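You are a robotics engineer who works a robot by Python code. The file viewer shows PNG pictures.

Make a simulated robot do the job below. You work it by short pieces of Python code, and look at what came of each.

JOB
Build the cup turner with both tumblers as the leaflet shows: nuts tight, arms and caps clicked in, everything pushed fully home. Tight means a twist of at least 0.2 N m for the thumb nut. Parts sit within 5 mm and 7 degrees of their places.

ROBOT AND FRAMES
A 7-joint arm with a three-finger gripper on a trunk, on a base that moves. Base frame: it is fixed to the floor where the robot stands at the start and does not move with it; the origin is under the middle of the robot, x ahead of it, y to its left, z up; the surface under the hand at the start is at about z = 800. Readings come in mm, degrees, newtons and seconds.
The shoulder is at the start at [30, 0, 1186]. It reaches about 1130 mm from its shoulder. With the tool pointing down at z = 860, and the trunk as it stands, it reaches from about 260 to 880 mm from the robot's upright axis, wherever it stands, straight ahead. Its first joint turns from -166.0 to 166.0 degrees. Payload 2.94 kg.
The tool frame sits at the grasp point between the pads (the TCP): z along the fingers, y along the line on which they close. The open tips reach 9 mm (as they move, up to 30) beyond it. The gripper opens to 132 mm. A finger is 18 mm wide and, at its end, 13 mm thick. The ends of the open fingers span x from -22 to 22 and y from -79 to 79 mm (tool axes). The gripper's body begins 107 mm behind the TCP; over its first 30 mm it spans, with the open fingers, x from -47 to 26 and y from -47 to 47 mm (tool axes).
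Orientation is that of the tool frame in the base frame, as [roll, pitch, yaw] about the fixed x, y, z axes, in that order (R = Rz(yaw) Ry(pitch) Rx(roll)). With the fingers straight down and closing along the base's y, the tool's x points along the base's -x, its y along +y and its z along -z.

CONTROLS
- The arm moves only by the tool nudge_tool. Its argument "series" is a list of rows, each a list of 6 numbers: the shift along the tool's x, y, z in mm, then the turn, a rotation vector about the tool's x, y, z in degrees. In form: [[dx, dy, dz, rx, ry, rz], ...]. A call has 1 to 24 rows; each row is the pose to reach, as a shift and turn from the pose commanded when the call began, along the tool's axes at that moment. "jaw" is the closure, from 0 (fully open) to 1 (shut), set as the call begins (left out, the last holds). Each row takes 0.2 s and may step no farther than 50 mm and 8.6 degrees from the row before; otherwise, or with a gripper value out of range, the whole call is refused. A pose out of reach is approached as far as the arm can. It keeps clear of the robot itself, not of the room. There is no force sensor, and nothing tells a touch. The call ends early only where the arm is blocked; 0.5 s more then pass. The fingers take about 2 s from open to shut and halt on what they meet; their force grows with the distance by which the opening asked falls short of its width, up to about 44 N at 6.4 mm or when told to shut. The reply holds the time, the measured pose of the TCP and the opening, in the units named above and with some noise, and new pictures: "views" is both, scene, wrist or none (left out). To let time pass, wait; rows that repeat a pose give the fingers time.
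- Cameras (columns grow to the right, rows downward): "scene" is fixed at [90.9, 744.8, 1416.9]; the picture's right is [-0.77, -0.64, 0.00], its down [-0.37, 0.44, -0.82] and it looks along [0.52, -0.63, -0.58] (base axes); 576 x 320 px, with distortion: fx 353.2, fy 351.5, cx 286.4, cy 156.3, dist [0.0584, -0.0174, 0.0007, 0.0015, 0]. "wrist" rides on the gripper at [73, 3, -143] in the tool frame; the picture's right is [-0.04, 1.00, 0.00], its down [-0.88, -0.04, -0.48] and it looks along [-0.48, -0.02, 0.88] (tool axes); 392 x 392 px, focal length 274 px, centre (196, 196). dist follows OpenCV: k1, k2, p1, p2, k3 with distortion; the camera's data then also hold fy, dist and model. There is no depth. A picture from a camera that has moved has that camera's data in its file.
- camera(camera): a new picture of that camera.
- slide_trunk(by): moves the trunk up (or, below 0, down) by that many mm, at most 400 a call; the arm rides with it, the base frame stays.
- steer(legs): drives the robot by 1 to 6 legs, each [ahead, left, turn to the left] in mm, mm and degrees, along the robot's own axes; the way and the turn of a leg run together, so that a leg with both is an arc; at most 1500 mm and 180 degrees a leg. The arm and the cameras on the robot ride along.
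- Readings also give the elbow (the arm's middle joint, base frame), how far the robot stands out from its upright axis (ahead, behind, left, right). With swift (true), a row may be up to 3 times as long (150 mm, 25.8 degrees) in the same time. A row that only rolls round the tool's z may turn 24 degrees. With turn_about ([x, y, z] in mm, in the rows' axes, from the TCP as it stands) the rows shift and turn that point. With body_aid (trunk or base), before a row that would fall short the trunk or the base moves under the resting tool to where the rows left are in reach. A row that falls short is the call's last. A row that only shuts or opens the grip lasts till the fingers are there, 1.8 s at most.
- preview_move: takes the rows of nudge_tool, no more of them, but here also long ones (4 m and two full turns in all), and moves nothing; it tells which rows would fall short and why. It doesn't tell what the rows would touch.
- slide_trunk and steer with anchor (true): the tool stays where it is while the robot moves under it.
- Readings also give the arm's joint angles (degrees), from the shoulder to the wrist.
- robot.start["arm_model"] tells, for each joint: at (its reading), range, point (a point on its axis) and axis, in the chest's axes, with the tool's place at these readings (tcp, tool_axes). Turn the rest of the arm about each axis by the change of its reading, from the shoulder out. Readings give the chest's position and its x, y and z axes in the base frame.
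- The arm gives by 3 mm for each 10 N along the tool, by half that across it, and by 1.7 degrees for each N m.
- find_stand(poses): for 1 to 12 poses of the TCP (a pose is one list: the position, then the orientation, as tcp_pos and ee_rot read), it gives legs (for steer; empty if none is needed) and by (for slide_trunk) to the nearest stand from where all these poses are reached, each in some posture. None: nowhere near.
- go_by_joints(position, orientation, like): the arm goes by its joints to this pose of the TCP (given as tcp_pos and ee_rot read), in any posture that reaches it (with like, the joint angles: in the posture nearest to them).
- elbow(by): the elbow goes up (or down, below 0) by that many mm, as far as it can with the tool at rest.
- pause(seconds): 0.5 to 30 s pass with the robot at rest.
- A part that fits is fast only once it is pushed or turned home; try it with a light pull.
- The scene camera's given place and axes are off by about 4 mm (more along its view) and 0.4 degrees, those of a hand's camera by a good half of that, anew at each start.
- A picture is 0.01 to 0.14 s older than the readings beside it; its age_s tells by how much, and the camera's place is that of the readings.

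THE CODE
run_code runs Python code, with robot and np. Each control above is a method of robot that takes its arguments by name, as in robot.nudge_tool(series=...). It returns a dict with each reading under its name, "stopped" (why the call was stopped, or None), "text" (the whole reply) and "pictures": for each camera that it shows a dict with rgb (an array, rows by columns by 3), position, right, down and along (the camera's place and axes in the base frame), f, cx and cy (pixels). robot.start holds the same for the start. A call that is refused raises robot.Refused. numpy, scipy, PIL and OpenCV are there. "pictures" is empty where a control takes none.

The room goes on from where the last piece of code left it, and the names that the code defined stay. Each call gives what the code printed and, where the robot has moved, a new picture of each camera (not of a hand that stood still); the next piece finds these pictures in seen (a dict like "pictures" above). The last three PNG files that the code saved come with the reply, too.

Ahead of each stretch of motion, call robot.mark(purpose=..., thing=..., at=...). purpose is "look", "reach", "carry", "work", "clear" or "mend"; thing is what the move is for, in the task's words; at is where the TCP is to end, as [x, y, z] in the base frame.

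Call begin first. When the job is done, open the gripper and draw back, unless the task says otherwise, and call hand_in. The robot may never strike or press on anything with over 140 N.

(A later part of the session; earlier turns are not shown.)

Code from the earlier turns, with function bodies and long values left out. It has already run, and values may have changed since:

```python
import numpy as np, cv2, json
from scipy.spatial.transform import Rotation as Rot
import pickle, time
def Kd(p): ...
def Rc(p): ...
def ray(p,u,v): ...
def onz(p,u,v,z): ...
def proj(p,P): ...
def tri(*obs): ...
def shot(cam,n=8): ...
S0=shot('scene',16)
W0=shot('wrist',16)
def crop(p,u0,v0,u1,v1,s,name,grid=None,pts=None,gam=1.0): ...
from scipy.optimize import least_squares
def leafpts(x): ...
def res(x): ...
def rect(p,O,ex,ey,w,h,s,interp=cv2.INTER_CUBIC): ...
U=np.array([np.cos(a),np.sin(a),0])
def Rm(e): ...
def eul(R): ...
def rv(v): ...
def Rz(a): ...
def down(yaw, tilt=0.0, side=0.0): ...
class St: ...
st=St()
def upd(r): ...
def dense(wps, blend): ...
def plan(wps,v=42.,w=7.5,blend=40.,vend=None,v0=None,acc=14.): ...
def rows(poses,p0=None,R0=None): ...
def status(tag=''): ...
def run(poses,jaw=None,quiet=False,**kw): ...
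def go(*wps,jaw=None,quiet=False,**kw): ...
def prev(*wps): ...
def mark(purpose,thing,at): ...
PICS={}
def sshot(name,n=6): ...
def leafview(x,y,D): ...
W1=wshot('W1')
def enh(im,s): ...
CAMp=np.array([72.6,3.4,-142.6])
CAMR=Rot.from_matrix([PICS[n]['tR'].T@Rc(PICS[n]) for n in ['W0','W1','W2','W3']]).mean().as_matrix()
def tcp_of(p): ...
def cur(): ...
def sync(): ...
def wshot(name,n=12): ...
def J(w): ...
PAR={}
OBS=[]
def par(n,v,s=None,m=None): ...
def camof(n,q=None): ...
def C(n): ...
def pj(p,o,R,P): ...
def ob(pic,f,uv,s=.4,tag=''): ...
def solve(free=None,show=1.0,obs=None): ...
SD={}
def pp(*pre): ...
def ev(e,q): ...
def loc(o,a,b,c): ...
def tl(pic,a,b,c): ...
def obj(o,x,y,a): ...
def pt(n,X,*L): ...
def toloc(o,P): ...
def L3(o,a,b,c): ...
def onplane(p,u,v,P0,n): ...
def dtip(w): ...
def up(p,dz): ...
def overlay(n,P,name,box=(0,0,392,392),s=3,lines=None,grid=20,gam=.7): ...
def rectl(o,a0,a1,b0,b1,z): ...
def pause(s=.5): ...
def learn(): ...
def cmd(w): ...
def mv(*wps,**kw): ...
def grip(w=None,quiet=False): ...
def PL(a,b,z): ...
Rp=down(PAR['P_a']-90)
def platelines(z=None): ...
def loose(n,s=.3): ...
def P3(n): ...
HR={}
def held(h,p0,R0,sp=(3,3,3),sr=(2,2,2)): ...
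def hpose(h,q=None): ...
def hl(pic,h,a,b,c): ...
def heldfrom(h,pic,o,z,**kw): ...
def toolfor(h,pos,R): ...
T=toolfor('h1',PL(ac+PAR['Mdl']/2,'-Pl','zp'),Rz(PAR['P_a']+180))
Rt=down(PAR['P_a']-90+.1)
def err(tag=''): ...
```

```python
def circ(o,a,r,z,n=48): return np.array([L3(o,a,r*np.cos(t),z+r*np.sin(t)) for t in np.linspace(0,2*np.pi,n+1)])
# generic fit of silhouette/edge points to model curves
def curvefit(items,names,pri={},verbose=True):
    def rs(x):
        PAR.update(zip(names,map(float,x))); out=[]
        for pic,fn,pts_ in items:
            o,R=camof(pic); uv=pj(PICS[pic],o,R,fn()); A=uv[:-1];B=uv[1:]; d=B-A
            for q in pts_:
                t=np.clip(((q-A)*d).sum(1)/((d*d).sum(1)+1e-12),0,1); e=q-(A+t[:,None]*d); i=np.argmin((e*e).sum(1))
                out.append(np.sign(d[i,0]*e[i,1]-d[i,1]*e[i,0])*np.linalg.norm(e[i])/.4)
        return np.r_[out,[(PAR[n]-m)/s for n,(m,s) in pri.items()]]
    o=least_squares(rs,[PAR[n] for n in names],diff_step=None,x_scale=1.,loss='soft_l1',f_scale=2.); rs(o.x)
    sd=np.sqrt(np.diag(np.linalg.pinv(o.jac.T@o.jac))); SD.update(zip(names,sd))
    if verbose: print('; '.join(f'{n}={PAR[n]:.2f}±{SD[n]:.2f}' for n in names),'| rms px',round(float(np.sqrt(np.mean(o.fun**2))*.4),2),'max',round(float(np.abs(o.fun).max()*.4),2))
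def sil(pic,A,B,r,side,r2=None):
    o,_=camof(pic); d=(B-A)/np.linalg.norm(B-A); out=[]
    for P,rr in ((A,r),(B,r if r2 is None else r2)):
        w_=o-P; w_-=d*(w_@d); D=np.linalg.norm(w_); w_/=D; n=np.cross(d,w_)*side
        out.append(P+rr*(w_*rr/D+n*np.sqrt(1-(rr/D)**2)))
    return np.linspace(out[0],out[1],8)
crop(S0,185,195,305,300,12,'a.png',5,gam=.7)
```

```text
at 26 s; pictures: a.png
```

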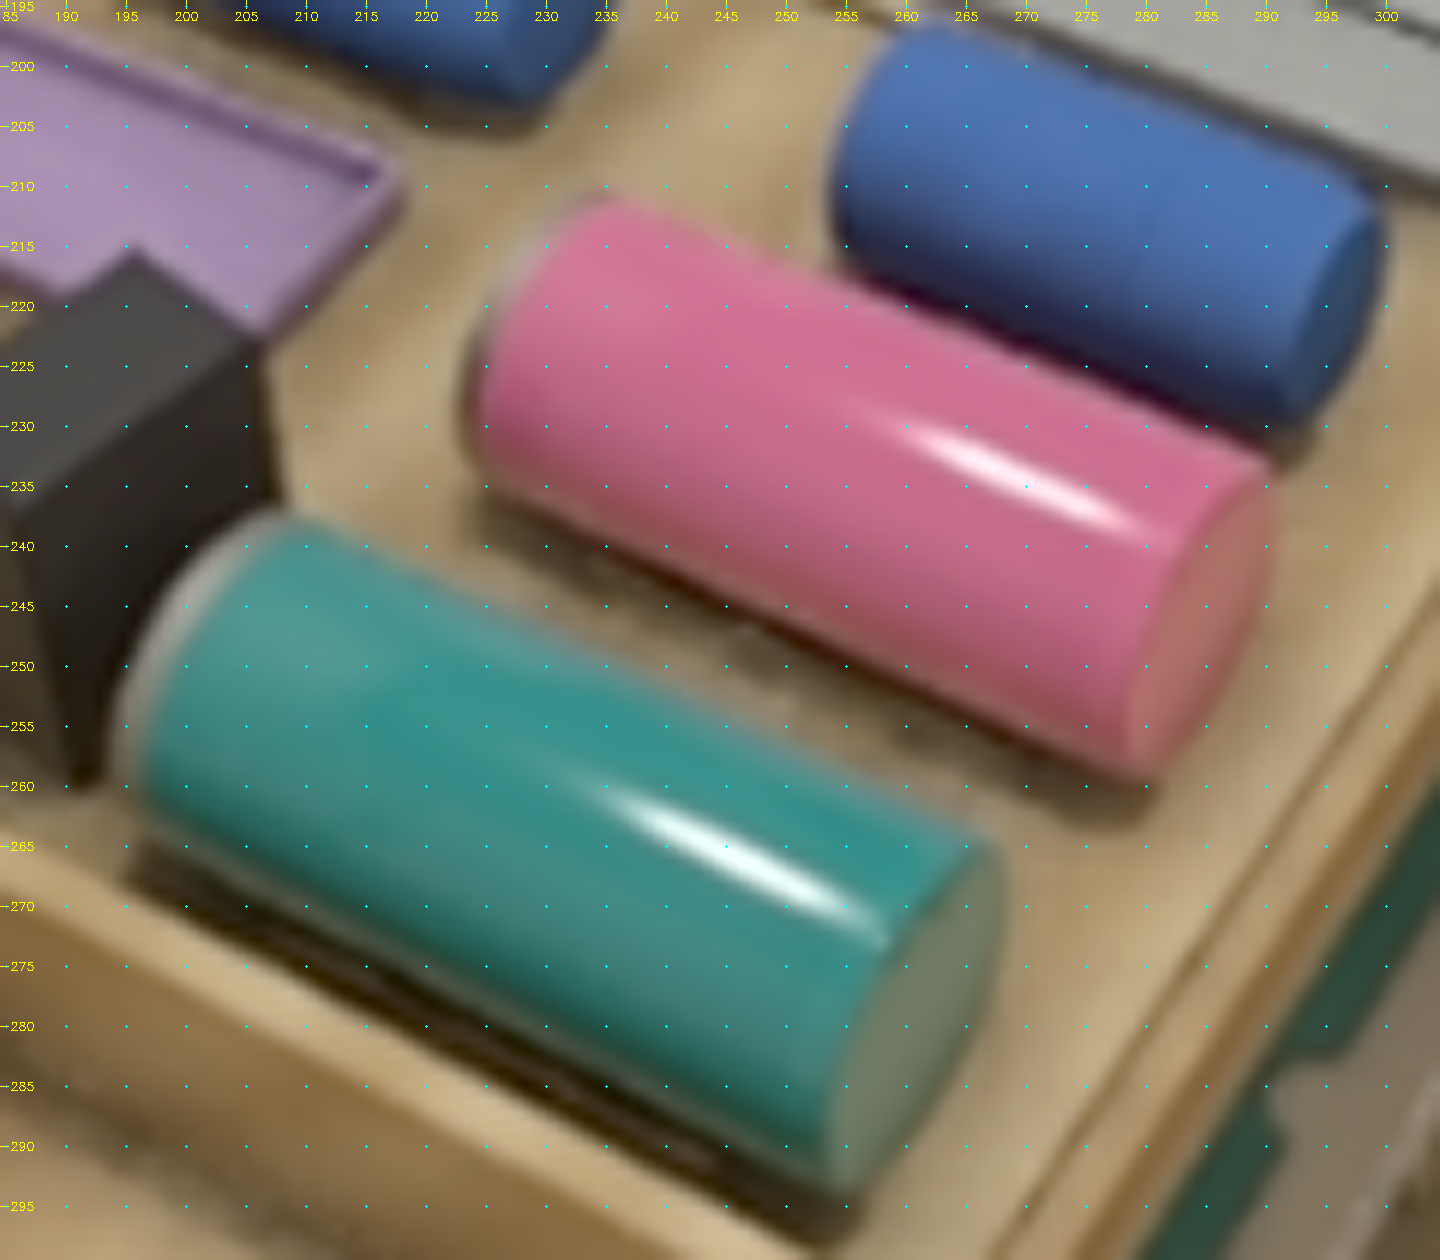

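```python
obj('te',528,472,190); par('te_z',842); par('Ur',30); par('UL',150)
A_=np.array
items=[('S0',lambda:circ('te',0,PAR['Ur'],PAR['te_z']),A_([(205,237.4),(200,241.5),(196,248),(193.7,255),(194,260.5)])),
('S0',lambda:circ('te','UL',PAR['Ur'],PAR['te_z']),A_([(266.5,264.7),(268.5,270),(266,282),(260,291),(255,294),(253.3,287),(258,273.5)])),
('S0',lambda:sil('S0',L3('te',0,0,'te_z'),L3('te','UL',0,'te_z'),PAR['Ur'],1),A_([(220,243),(240,252.3),(255,259)])),
('S0',lambda:sil('S0',L3('te',0,0,'te_z'),L3('te','UL',0,'te_z'),PAR['Ur'],-1),A_([(205,268.8),(225,279),(245,289.6)])),
('W4',lambda:circ('te',0,PAR['Ur'],PAR['te_z']),A_([(190,7),(210,12),(230,14.7),(242.5,13.5)]))]
for s in (1,-1):
    print(proj(C('S0'),sil('S0',L3('te',0,0,'te_z'),L3('te','UL',0,'te_z'),30,s))[[0,-1]])
```

```text
[[200.4 259.4]
 [262.7 292.1]]
[[215.  232.2]
 [276.7 261.4]]
at 26 s; pictures: none, as the robot has not moved
```

```python
items[2],items[3]=('S0',items[3][1],items[2][2]),('S0',items[2][1],items[3][2])
curvefit(items,['te_x','te_y','te_a','te_z','Ur','UL'])
print('tumbler top',PAR['te_z']+PAR['Ur'],'rim in motor frame',toloc('m2',L3('te',0,0,0)),'motor top',PAR['zb']+PAR['MH'])
```

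```text
te_x=530.56±0.22; te_y=483.88±0.67; te_a=190.02±0.38; te_z=837.37±0.76; Ur=28.19±0.30; UL=141.46±0.58 | rms px 0.47 max 1.34
tumbler top 865.5611615330718 rim in motor frame [-17.2   4.8   0. ] motor top 882.38642614487
at 26 s; pictures: none, as the robot has not moved
```

```python
def nobias(): st.b=np.zeros(3); st.bR=np.eye(3)
def release(w,relax=None):
    # take the pressure off, then open
    p,R=cur(); q=cmd((p,R)) if relax is None else (st.p+relax,st.R)
    return run([q],jaw=J(w),quiet=True)
g=L3('m2',17,0,'zb+MH-9')+[0,0,dtip(34)]; Rg=down(PAR['m2_a']+90)
mark('clear','motor',up(st.p,60))
go((up(st.p,6),st.R),v=6,v0=6,vend=6,quiet=True)
grip(54,True)
mark('reach','motor',g)
nobias()
p0=st.p.copy()
mv((up(p0,55),st.R),(np.array([650,270,1000.]),down(-5)),(up(g,70),down(82)),(up(g,22),Rg),blend=[25,60,30],v=36,w=8.2,acc=8,vend=3,v0=5)
pause(); learn()
W11=wshot('W11'); S11=sshot('S11')
overlay('W11',None,'a.png',(100,70,290,240),6,[rectl('m2',0,'Mdu','-Mhw','Mhw','zb+MH'),rectl('m2',0,'Mdl','-Mhw','Mhw','zb'),circ('te',0,PAR['Ur'],PAR['te_z'])],10,.5)
```

```text
t 33.5 tcp [566.2 478.  926.5] err [ 1.5 -1.2  1.3] rot err [-0.2, 0.1, 0.14] open 54.5 J [-41.8, 40.2, 21.9, 66.4, -0.1, 51.3, -48.3] 
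W11 settled [566.2 477.8 924. ] err [ 1.5 -1.4 -1.2] [-0.18, 0.07, 0.12]
at 34 s; pictures: scene, wrist, a.png
```

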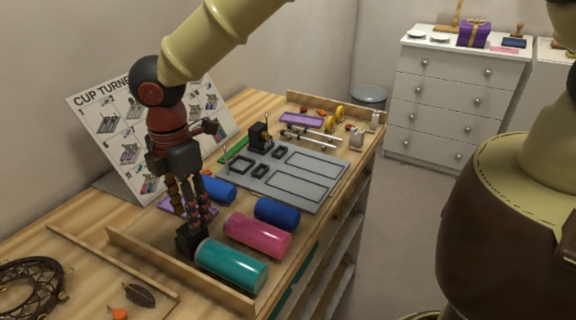

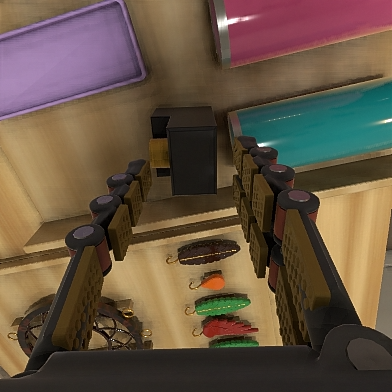

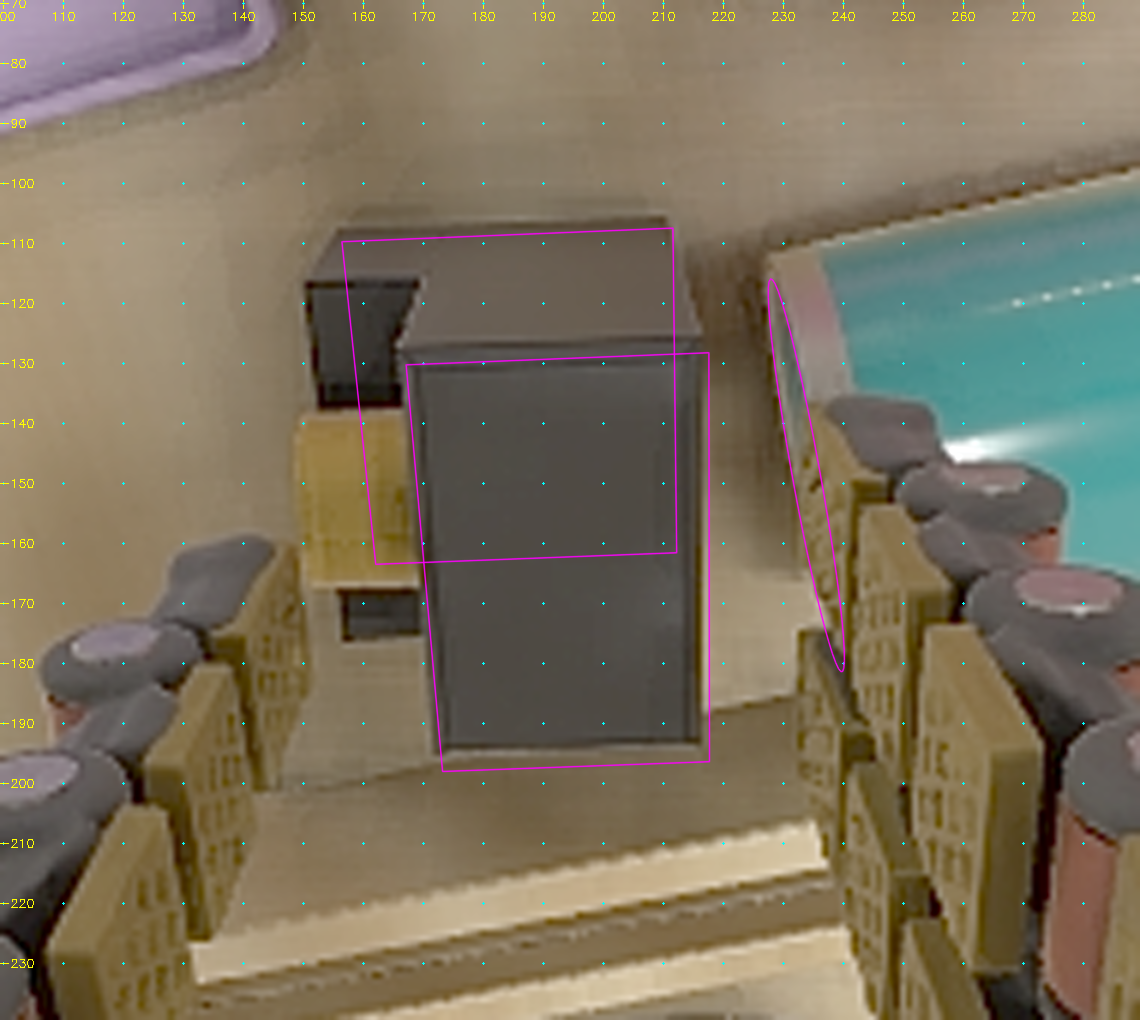

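```python
loose('W11',.3)
for a,b,c_,u,v in [('Mdl','-Mhw','zb',155.7,107.5),(0,'-Mhw','zb',210.7,105.3),('Mdl','-Mhw','zb+Mhs',150,116.5),('Mdu','-Mhw','zb+MH',165.5,127.2),(0,'-Mhw','zb+MH',216.3,125.3),('Mdu','Mhw','zb+MH',171.8,194.3),(0,'Mhw','zb+MH',216.3,192.8),('Mdl','Mhw','zb+Mhs',156.3,176.3)]:
    ob('W11',loc('m2',a,b,c_),(u,v),.4,'m2')
solve(); pp('w','z','M','m2','P_','F','W')
for n in ['W0','W1','W4','W9','W11']: p=PICS[n]; print(n, p.get('rp',p['tp'])-p['tp'])
```

```text
code12:33: RuntimeWarning: invalid value encountered in sqrt
  PAR.update(zip(names,map(float,o.x))); sd=np.sqrt(np.diag(np.linalg.pinv(o.jac.T@o.jac))); SD.update(zip(names,sd))
  res W0 fing [297.5 212.5] [-0.1 -1.2]
rms 0.6200839412005361
wtx=-0.30±0.46; wrx=-0.22±0.08; wty=1.88±0.33; wry=-0.23±0.09; wtz=2.73±0.88; wrz=-0.25±0.08; zb=809.10±0.90; Mdu=33.77±0.17; Mdl=49.68±0.23; Mhw=25.87±0.12; MH=71.72±0.58; Mhs=35.38±0.64; m2_x=548.43±0.33; m2_y=478.30±0.38; m2_a=0.21±0.16; P_x=711.38±0.40; P_y=169.74±0.36; P_a=10.38±0.09; zp=822.81±1.04; Fd60=27.25±0.93; Fw60=30.15±0.25; Fx=8.86±0.16; FX=21.98±0.24; Fd132=7.76±0.71; Fw132=66.33±0.33; W0.x=0.10±0.29; W0.y=-0.04±0.29; W0.z=0.05±0.29; W1.x=-0.95±0.43; W1.y=-0.46±0.32; W1.z=0.02±0.46; W4.x=0.13±0.32; W4.y=-0.74±0.37; W4.z=-0.28±0.45; W5b.x=0.65±0.39; W5b.y=-0.71±0.39; W5b.z=-0.69±0.53; W9.x=0.09±0.29; W9.y=0.21±0.30; W9.z=-0.07±0.28; W11.x=-0.21±0.28; W11.y=0.36±0.33; W11.z=0.28±0.33
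W0 [0. 0. 0.]
W1 [0. 0. 0.]
W4 [ 0.  -0.   0.1]
W9 [0.2 1.2 0.9]
W11 [0.1 0.5 2.2]
at 34 s; pictures: none, as the robot has not moved
```

```python
g=L3('m2',17,0,'zb+MH-8.5')+[0,0,dtip(34)]; Rg=down(PAR['m2_a']+90)
mv((up(g,12),Rg),(g,Rg),v=7,acc=3,vend=2,v0=4,blend=4,quiet=True)
grip(); err()
W12=wshot('W12')
overlay('W12',None,'a.png',(100,70,290,240),6,[rectl('m2',0,'Mdu','-Mhw','Mhw','zb+MH'),rectl('m2',0,'Mdl','-Mhw','Mhw','zb')],10,.5)
```

```text
t 36.5 tcp [565.1 477.2 904. ] err [ 1.1 -2.6  0.7] rot err [-0.18, -0.03, 0.22] open 34.0 J [-41.8, 41.3, 22.8, 66.4, -0.2, 49.0, -48.3] 
 at [565.5 478.2 903.4] defl(plate u,v,z) [0.08, -0.16, 1.24] rot [-0.2, -0.23, 0.06] open 34.0
W12 settled [565.5 478.2 903.4] err [ 1.6 -1.6  0. ] [-0.37, -0.16, 0.19]
at 37 s; pictures: scene, wrist, a.png
```

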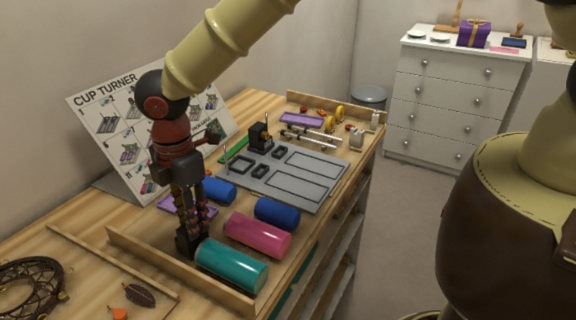

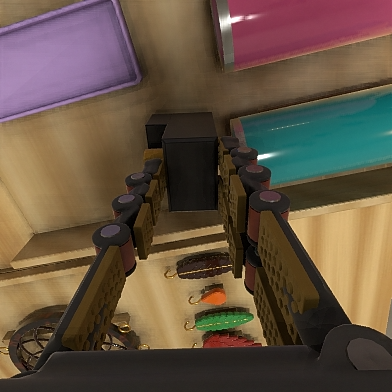

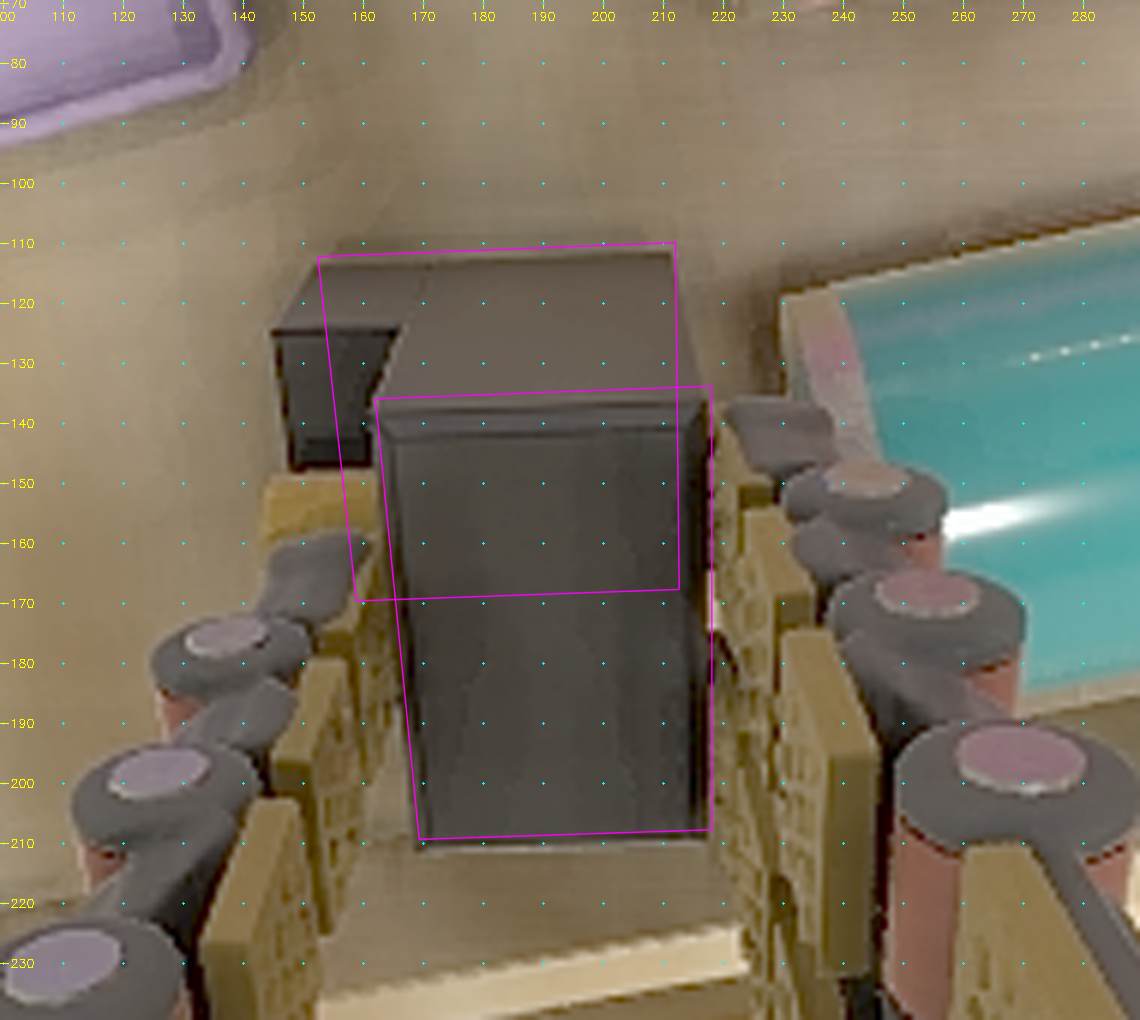

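```python
tgt=PL(0,'Pl',916.8)
mark('carry','motor',tgt)
nobias(); p0=st.p.copy()
mv((up(p0,75),down(86)),(np.array([610,360,1045.]),down(20)),(PL(-15,44,1045),down(-62)),(PL(0,46,995),Rp),(up(tgt,27),Rp),blend=[30,50,40,25],v=36,w=8.2,acc=8,vend=3,v0=4)
pause(); learn()
W13=wshot('W13')
overlay('W13',None,'a.png',(60,70,240,240),8,platelines(),10,.7)
```

```text
t 44.1 tcp [701.6 218.6 945.5] err [-0.5 -2.1  1.7] rot err [0.21, -0.06, 0.12] open 34.0 J [-17.9, 36.7, 22.9, 68.6, 0.2, 51.3, 97.4] 
W13 settled [702.5 220.2 944.4] err [ 0.5 -0.5  0.6] [0.23, -0.05, 0.14]
at 45 s; pictures: scene, wrist, a.png
```

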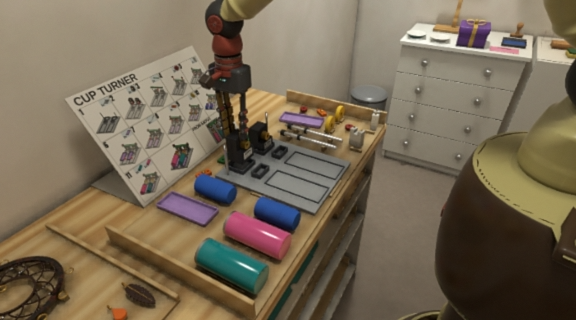

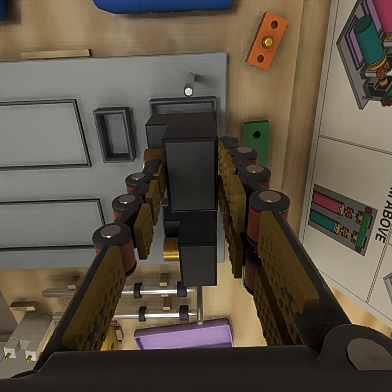

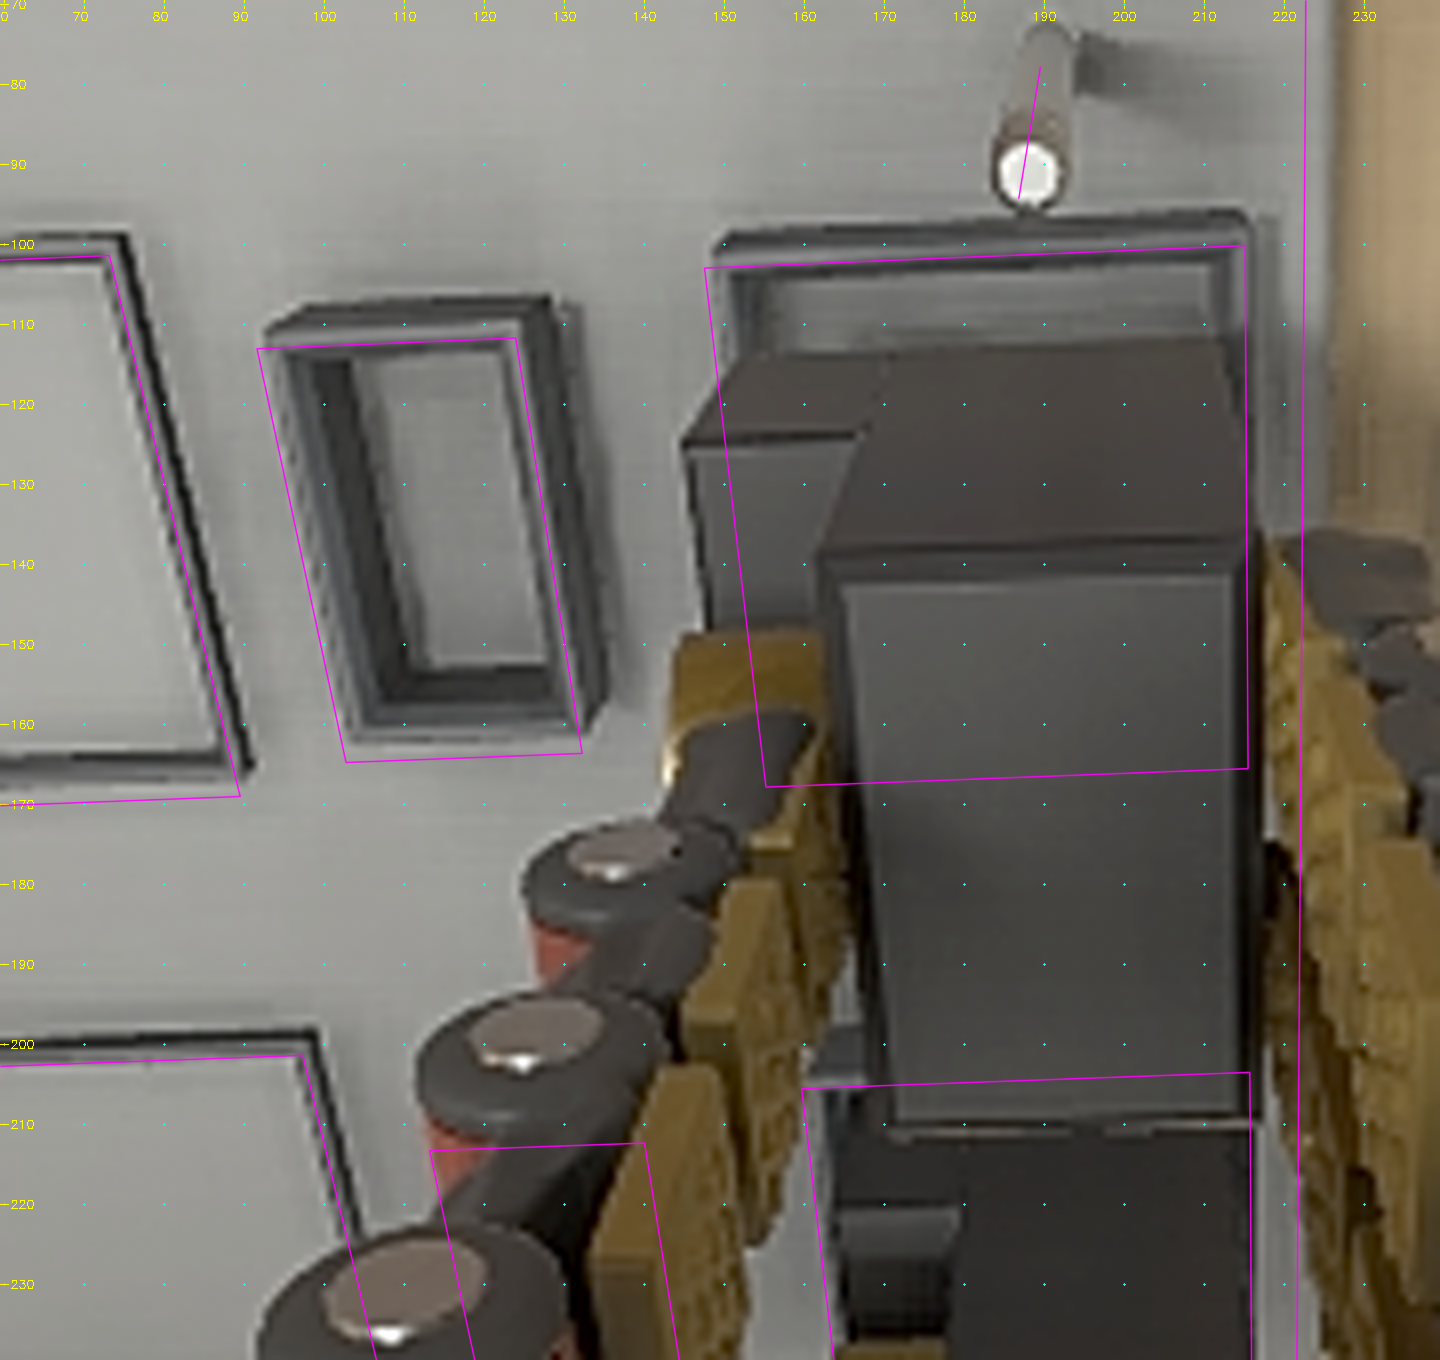

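```python
def ppose(n,q=None):
    q=PAR if q is None else q; p=PICS[n]
    tp=p['tp']+np.array([q.get(n+'.'+k,0.) for k in 'xyz'])
    tR=rv([q[n+'.r'+k] for k in 'xyz'])@p['tR'] if n+'.rx' in q else p['tR']
    return tp,tR
def camof(n,q=None):
    q=PAR if q is None else q; p=PICS[n]
    if 'tp' in p:
        tp,tR=ppose(n,q); return tp+tR@(CAMp+[q['wtx'],q['wty'],q['wtz']]), tR@rv([q['wrx'],q['wry'],q['wrz']])@CAMR
    return S0['position']+[q['stx'],q['sty'],q['stz']], rv([q['srx'],q['sry'],q['srz']])@Rc(S0)
def tl(pic,a,b,c):
    def f(q):
        tp,tR=ppose(pic,q); return tp+tR@np.array([ev(a,q),ev(b,q),ev(c,q)])
    return f
def hl(pic,h,a,b,c):
    def f(q):
        p,R=hpose(h,q); tp,tR=ppose(pic,q); return tp+tR@(p+R@np.array([ev(a,q),ev(b,q),ev(c,q)]))
    return f
def loose(n,s=.6,sr=.12,avg=True):
    p=PICS[n]; d=(p['rp']-p['tp'])/2 if avg and 'rp' in p else np.zeros(3)
    dr=Rot.from_matrix(p['rR']@p['tR'].T).as_rotvec(degrees=True)/2 if avg and 'rR' in p else np.zeros(3)
    for i,k in enumerate('xyz'): par(n+'.'+k,d[i],s); par(n+'.r'+k,dr[i],sr)
for n in ['W0','W1','W4','W9','W11','W12','W13']: loose(n)
loose('W5b',.8,.15,False)
# rebuild the tool-frame observations with the new pose model
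OBS[:]=[o for o in OBS if o[4] not in ('fing','h1')]
for a,b,u,v in [('Fx','-Fw60',144.3,159.7),('-Fx','-Fw60',147.7,185),('FX','Fw60',238,137),('-FX+2*Fx','Fw60',237,174.5),('-FX','Fw60',236.5,198.5)]: ob('W4',tl('W4',a,b,'Fd60'),(u,v),.7,'fing')
for a,b,u,v in [('Fx','-Fw132',77,175),('-Fx','-Fw132',84.5,200),('FX','Fw132',308,144.5),('FX-2*Fx','Fw132',304,173),('-FX+2*Fx','Fw132',301,186.5),('-FX','Fw132',297.5,212.5)]: ob('W0',tl('W0',a,b,'Fd132'),(u,v),.8,'fing')
def obs(pic,o,L,s=.4):
    for a,b,c_,u,v in L: ob(pic,hl(pic,o,a,b,c_) if o in HR else loc(o,a,b,c_),(u,v),s,f'{o} {a} {b} {c_}')
obs('W9','h1',[('Mdl','-Mhw',0,151.6,113.5),(0,'-Mhw',0,211,111),('Mdl','-Mhw','Mhs',144.5,123.6),('Mdu','-Mhw','MH',160.7,137),(0,'-Mhw','MH',217.4,135),('Mdu','Mhw','MH',168.6,211),(0,'Mhw','MH',217.3,209)])
obs('W13','P',[('Sa0','Pl+Sw','zp+Sh',148.4,100.7),('Sa1','Pl+Sw','zp+Sh',216,98.2),('Ba0','Pl+Bw','zp+Bh',92.4,110.7),('Ba1','Pl+Bw','zp+Bh',125,109.5),('Ba0','Pl-Bw','zp+Bh',102.8,162.3),('Ba1','Pl-Bw','zp+Bh',132.7,161.3),('Ba1','Pl+Bw','zp',128.5,106.3),('Ta1','Pl+Tw','zp+Th',74.3,98.8),('Ta1','Pl-Tw','zp+Th',90,166.3),('Ta1','-Pl+Tw','zp+Th',98,199.3),(0,'Pst','zp+Psh',188,91.3),(0,'Pst','zp',190.5,75.8)])
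heldfrom('h2','W12','m2','zb',sp=(3,3,1.))
obs('W13','h2',[('Mdl','-Mhw',0,151.8,114),(0,'-Mhw',0,211.2,111.6),('Mdl','-Mhw','Mhs',144.5,124.3),('Mdu','-Mhw','MH',161,138.3),(0,'-Mhw','MH',217.3,136.2),('Mdu','Mhw','MH',168.8,211.3),(0,'Mhw','MH',217.3,209.8)])
t0=time.time(); solve(); print(time.time()-t0); pp('w','z','P','S','B','T','F','h2','W13','W11')
def setbias(n):
    tp,tR=ppose(n); p=PICS[n]; st.b=tp-p['cp']; st.bR=tR@p['cR'].T; print('bias',st.b,np.round(Rot.from_matrix(st.bR).as_rotvec(degrees=True),2).tolist())
setbias('W13')
ac=(PAR['Sa0']+PAR['Sa1'])/2
T=toolfor('h2',PL(ac+PAR['Mdl']/2,'Pl','zp'),Rz(PAR['P_a']+180)); print(T[0],eul(T[1]),ppose('W13')[0],eul(ppose('W13')[1]))
```

```text
res W0 fing [297.5 212.5] [-0.2 -1. ]
rms 0.5633896502576441
11.096125602722168
wtx=-0.33±0.47; wrx=-0.25±0.09; wty=1.76±0.37; wry=-0.22±0.09; wtz=3.08±0.89; wrz=-0.33±0.11; zb=809.63±0.87; P_x=711.54±0.44; P_y=170.31±0.42; P_a=10.34±0.11; zp=822.45±1.08; Pst=99.74±0.28; Psh=96.98±0.60; Pf=-268.09±0.66; Pb=29.09±0.86; Pw=117.93±0.45; Pl=51.80±0.14; Sa0=-37.19±0.26; Sa1=21.66±0.27; Sw=30.44±0.12; Sh=12.89±0.56; Ba0=-86.86±0.33; Ba1=-58.32±0.28; Bw=24.26±0.10; Bh=15.11±0.48; Ta0=-261.81±0.67; Ta1=-105.54±0.37; Tw=32.88±0.15; Th=3.03±0.54; Fd60=27.76±0.95; Fw60=30.19±0.26; Fx=8.88±0.16; FX=22.00±0.24; Fd132=8.05±0.66; Fw132=66.32±0.34; W11.x=-0.23±0.44; W11.y=0.75±0.50; W11.z=1.53±0.55; W11.rx=-0.01±0.11; W11.ry=0.01±0.11; W11.rz=0.03±0.11; W13.x=-0.21±0.43; W13.rx=-0.04±0.10; W13.y=-1.01±0.44; W13.ry=0.04±0.10; W13.z=0.84±0.52; W13.rz=0.07±0.10; h2_tx=-1.55±0.42; h2_rx=0.06±0.24; h2_ty=16.89±0.31; h2_ry=0.02±0.26; h2_tz=93.70±0.72; h2_rz=-0.10±0.25
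bias [ 0.2 -1.5  1.5] [0.19, -0.01, 0.22]
[702.4 222.6 916.2] [-179.8   -0.2  100.3] [702.3 219.2 945.3] [180.   -0.2 100.5]
at 45 s; pictures: none, as the robot has not moved
```

```python
Rt=down(PAR['P_a']-90)
mv((up(T[0],18),Rt),(up(T[0],-2),Rt),v=5,acc=2,vend=2,v0=3,blend=3,quiet=True); pause(); err()
W14=wshot('W14')
overlay('W14',None,'a.png',(50,60,250,230),6,platelines(),10,.6)
```

```text
at [702.6 224.7 918. ] defl(plate u,v,z) [0.52, 2.02, 3.76] rot [0.01, 0.16, -0.09] open 34.0
W14 settled [702.6 224.7 918. ] err [0.4 0.6 5.2] [0.2, 0.15, 0.13]
at 47 s; pictures: scene, wrist, a.png
```

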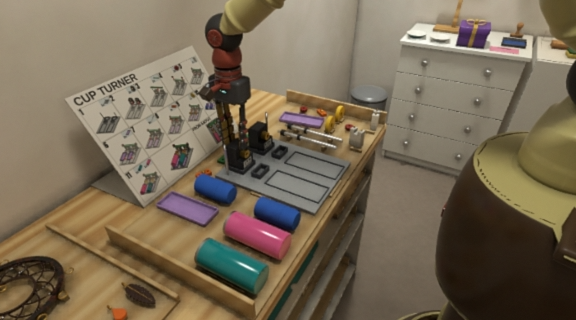

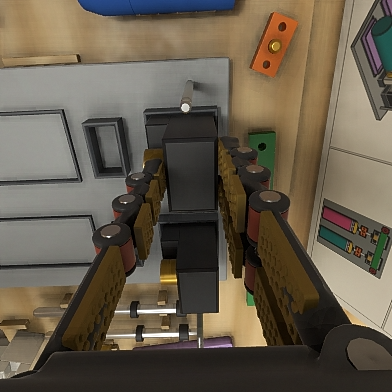

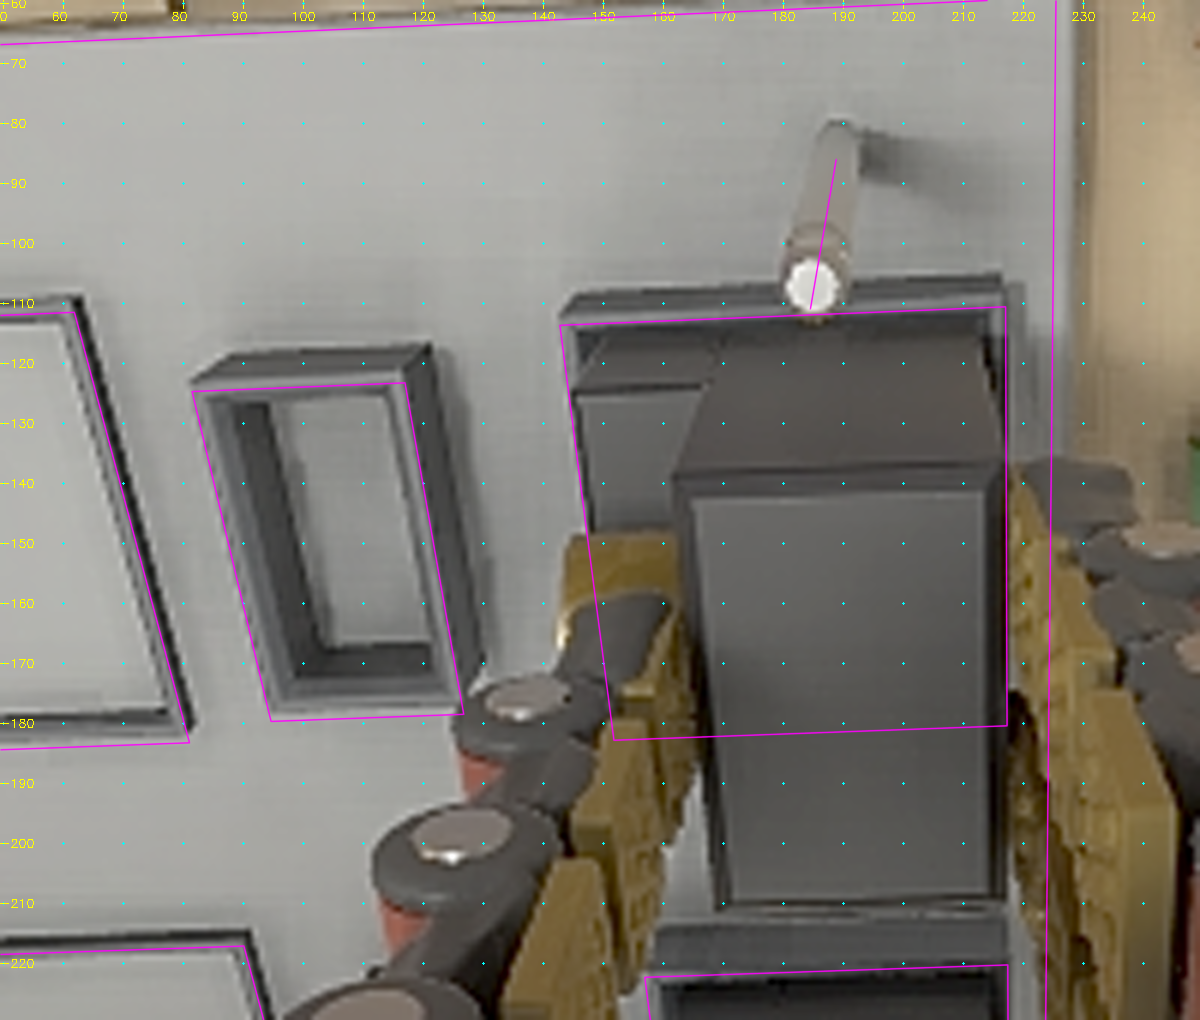

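```python
mark('work','motor',T[0])
go((up(st.p,-3),st.R),v=3,acc=2,vend=2,v0=2,quiet=True); pause(); err(); print(st.mp)
crop(W1,100,185,270,230,9,'a.png',10,gam=.7)
crop(W13,225,0,300,180,7,'b.png',10,gam=.7)
crop(W0,235,250,345,290,12,'c.png',10,gam=.7)
```

```text
at [702.7 224.8 918. ] defl(plate u,v,z) [0.61, 2.08, 6.77] rot [0.0, 0.21, -0.09] open 34.0
[701.1 223.4 918.4]
at 48 s; pictures: scene, wrist, a.png, b.png, c.png
```

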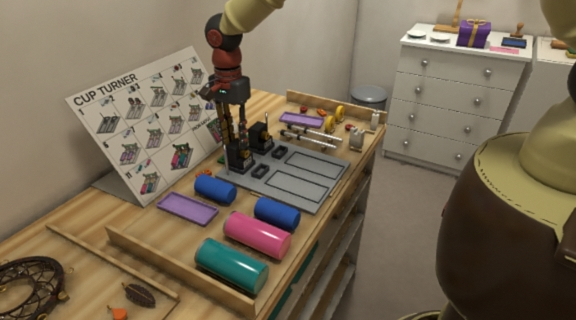

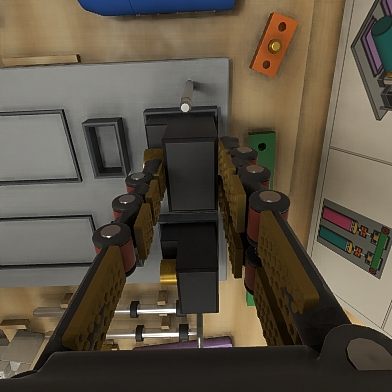

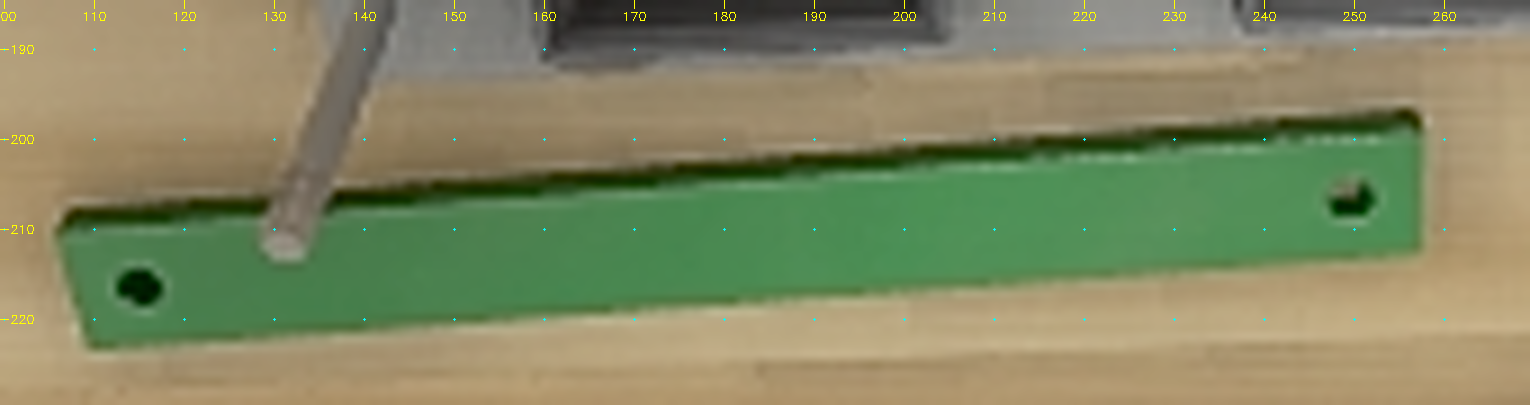

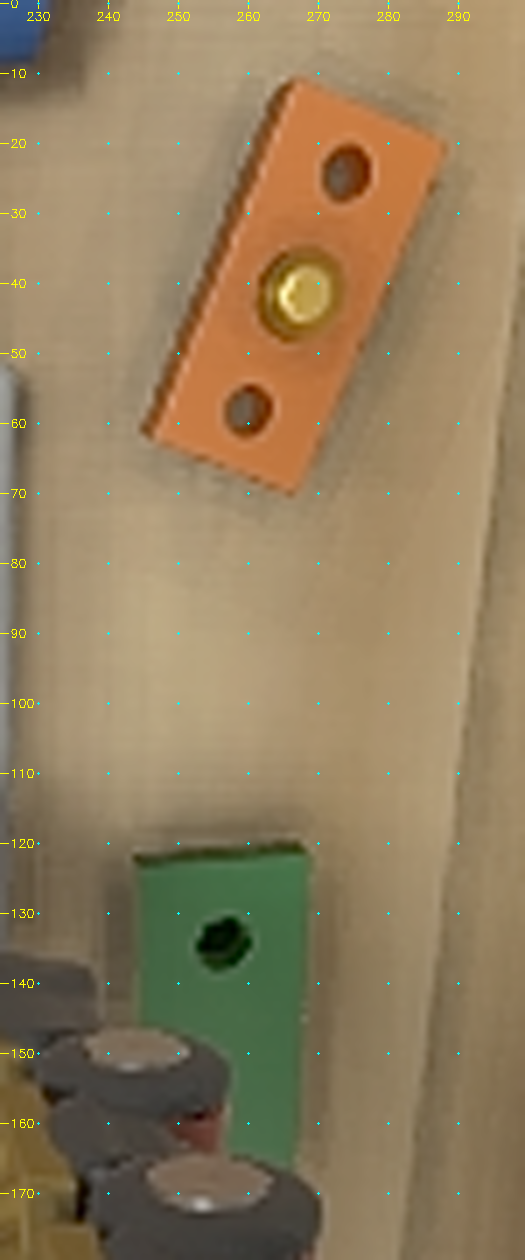

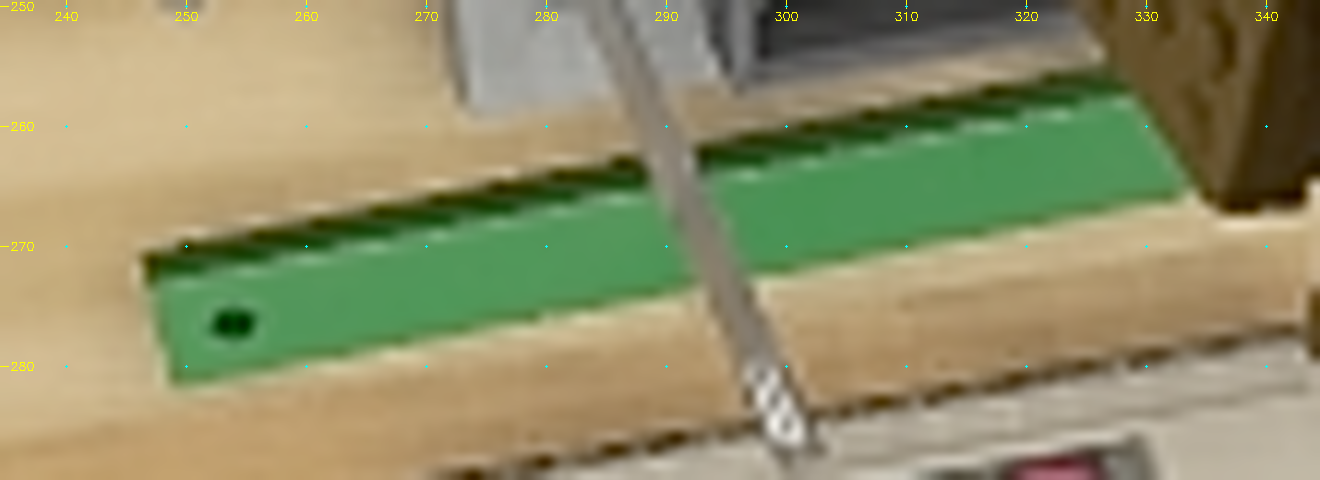

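```python
obj('G',787,126,12.4)
for n,v in dict(GL=112,GW=12,GT=8,GH=100).items(): par(n,v)
obs('W1','G',[('-GW','-GL','zb+GT',105.4,210.3),('GW','-GL','zb+GT',109,223.6),('-GW','GL','zb+GT',257.6,198.7),('GW','GL','zb+GT',257.5,212.4),('-GW','GL','zb',256.7,196.4),('-GW','-GL','zb',106.7,207.7),(0,'-GH','zb+GT',115,216.4),(0,'GH','zb+GT',249.6,206.6)])
obs('W13','G',[('-GW','GL','zb+GT',243.7,123.2),('GW','GL','zb+GT',268.9,121.8),(0,'GH','zb+GT',256.4,134.2)])
obs('W0','G',[('-GW','-GL','zb+GT',246.8,273),('GW','-GL','zb+GT',248.7,281.7),('-GW','-GL','zb',246.3,270.6),(0,'-GH','zb+GT',253.8,276.4)])
obs('W9','G',[(0,'GH','zb+GT',263.7,11)])
def local(free,tags,pics=None,show=1.0):
    solve(free,show,[o for o in OBS if (any(o[4].startswith(t) for t in tags)) and (pics is None or o[0] in pics)])
local(['G'],['G ']); pp('G'); print(toloc('P',L3('G',0,0,0)))
g=L3('G',0,14,'zb+1.5')+[0,0,30]; Rg=down(PAR['G_a']-90)
mark('clear','motor',up(st.p,35))
go((up(st.p,7),st.R),v=7,v0=7,vend=7,quiet=True)
grip(43,True)
mark('reach','green clamp bar',g)
nobias(); p0=st.p.copy()
mv((up(p0,36),st.R),(up(g,112)+2*U,Rg),(up(g,22)+2*U,Rg),blend=[18,30],v=22,acc=6,vend=3,v0=5)
pause()
W15=wshot('W15'); loose('W15'); setbias('W15')
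def barlines(): return [rectl('G','-GW','GW','-GL','GL','zb+GT')]+[np.array([L3('G',4*np.cos(t),s*PAR['GH']+4*np.sin(t),'zb+GT') for t in np.linspace(0,6.3,20)]) for s in (-1,1)]
overlay('W15',None,'a.png',(60,0,320,340),4,platelines()+barlines(),20,.7)
```

```text
rms 0.6067972596096203
G_x=787.35±0.28; G_y=126.61±0.15; G_a=12.55±0.10; GL=111.40±0.19; GW=12.03±0.21; GT=6.14±0.49; GH=99.87±0.23
[ 66.7 -56.6   0. ]
 t 52.2 tcp [785.7 138.6 864.2] err [-0.6 -2.   1.1] rot err [-0.2, -0.04, -0.15] open 43.2 J [-10.4, 52.7, 19.3, 54.5, -0.2, 53.1, 88.2] 
W15 settled [786.3 139.5 864.3] err [ 0.  -1.1  1.2] [-0.16, -0.22, -0.23]
bias [-0.2 -1.5  1.2] [-0.17, -0.18, -0.19]
at 53 s; pictures: scene, wrist, a.png
```

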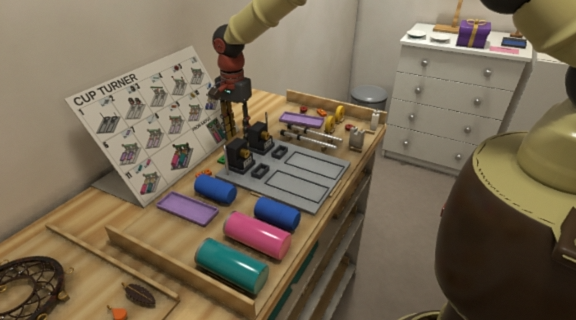

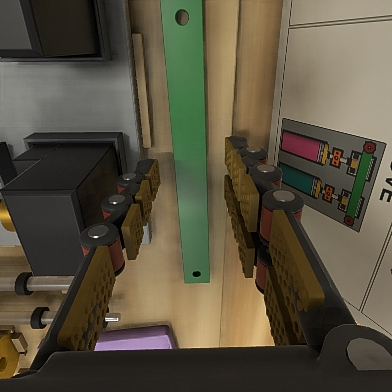

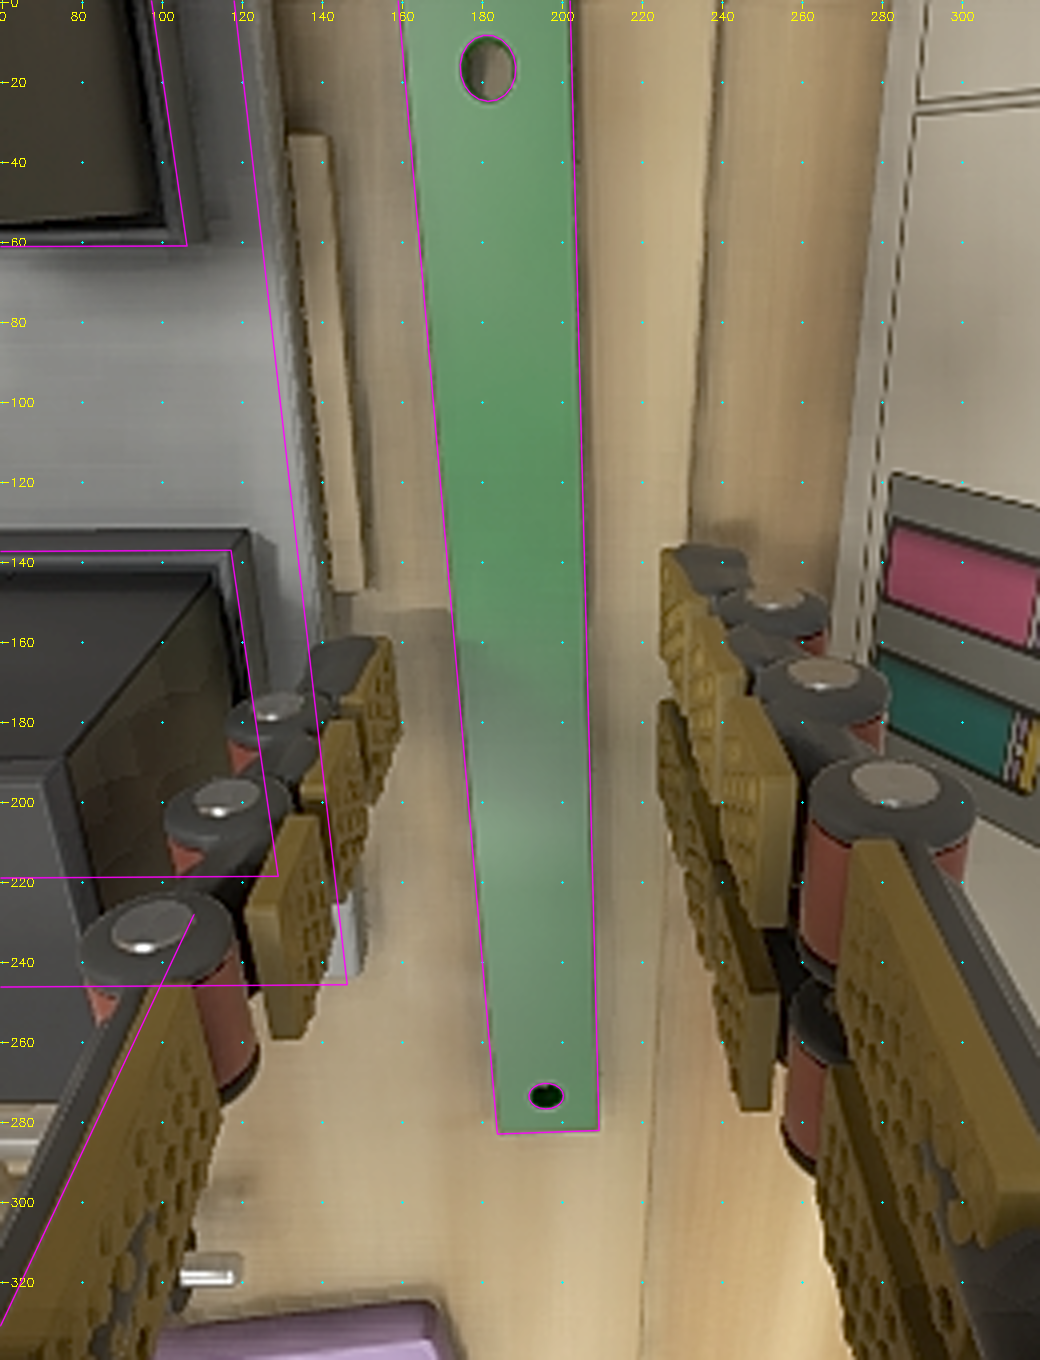

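```python
g=L3('G',0,14,'zb+1.0')+[0,0,30]
mv((up(g,12),Rg),(g,Rg),v=6,acc=3,vend=2,v0=3,blend=4,quiet=True,jaw=J(35))
pause(); err(); print(st.mp)
grip(); err()
W16=wshot('W16'); loose('W16')
overlay('W16',None,'a.png',(60,0,320,340),4,barlines(),20,.7)
```

```text
at [784.  140.6 839.4] defl(plate u,v,z) [-0.24, 0.37, -1.26] rot [0.14, 0.27, 0.26] open 35.0
[786.2 138.9 841. ]
 t 55.8 tcp [786.6 139.2 840.9] err [ 2.1 -2.6  1.5] rot err [-0.13, 0.13, 0.07] open 24.2 J [-10.3, 54.8, 19.5, 53.4, 0.2, 52.1, 87.4] 
 at [784.8 139.9 840.3] defl(plate u,v,z) [0.44, -0.44, -0.35] rot [0.11, 0.37, 0.23] open 24.2
W16 settled [784.8 139.9 840.3] err [ 0.3 -1.8  0.9] [-0.06, 0.19, 0.04]
at 56 s; pictures: scene, wrist, a.png
```

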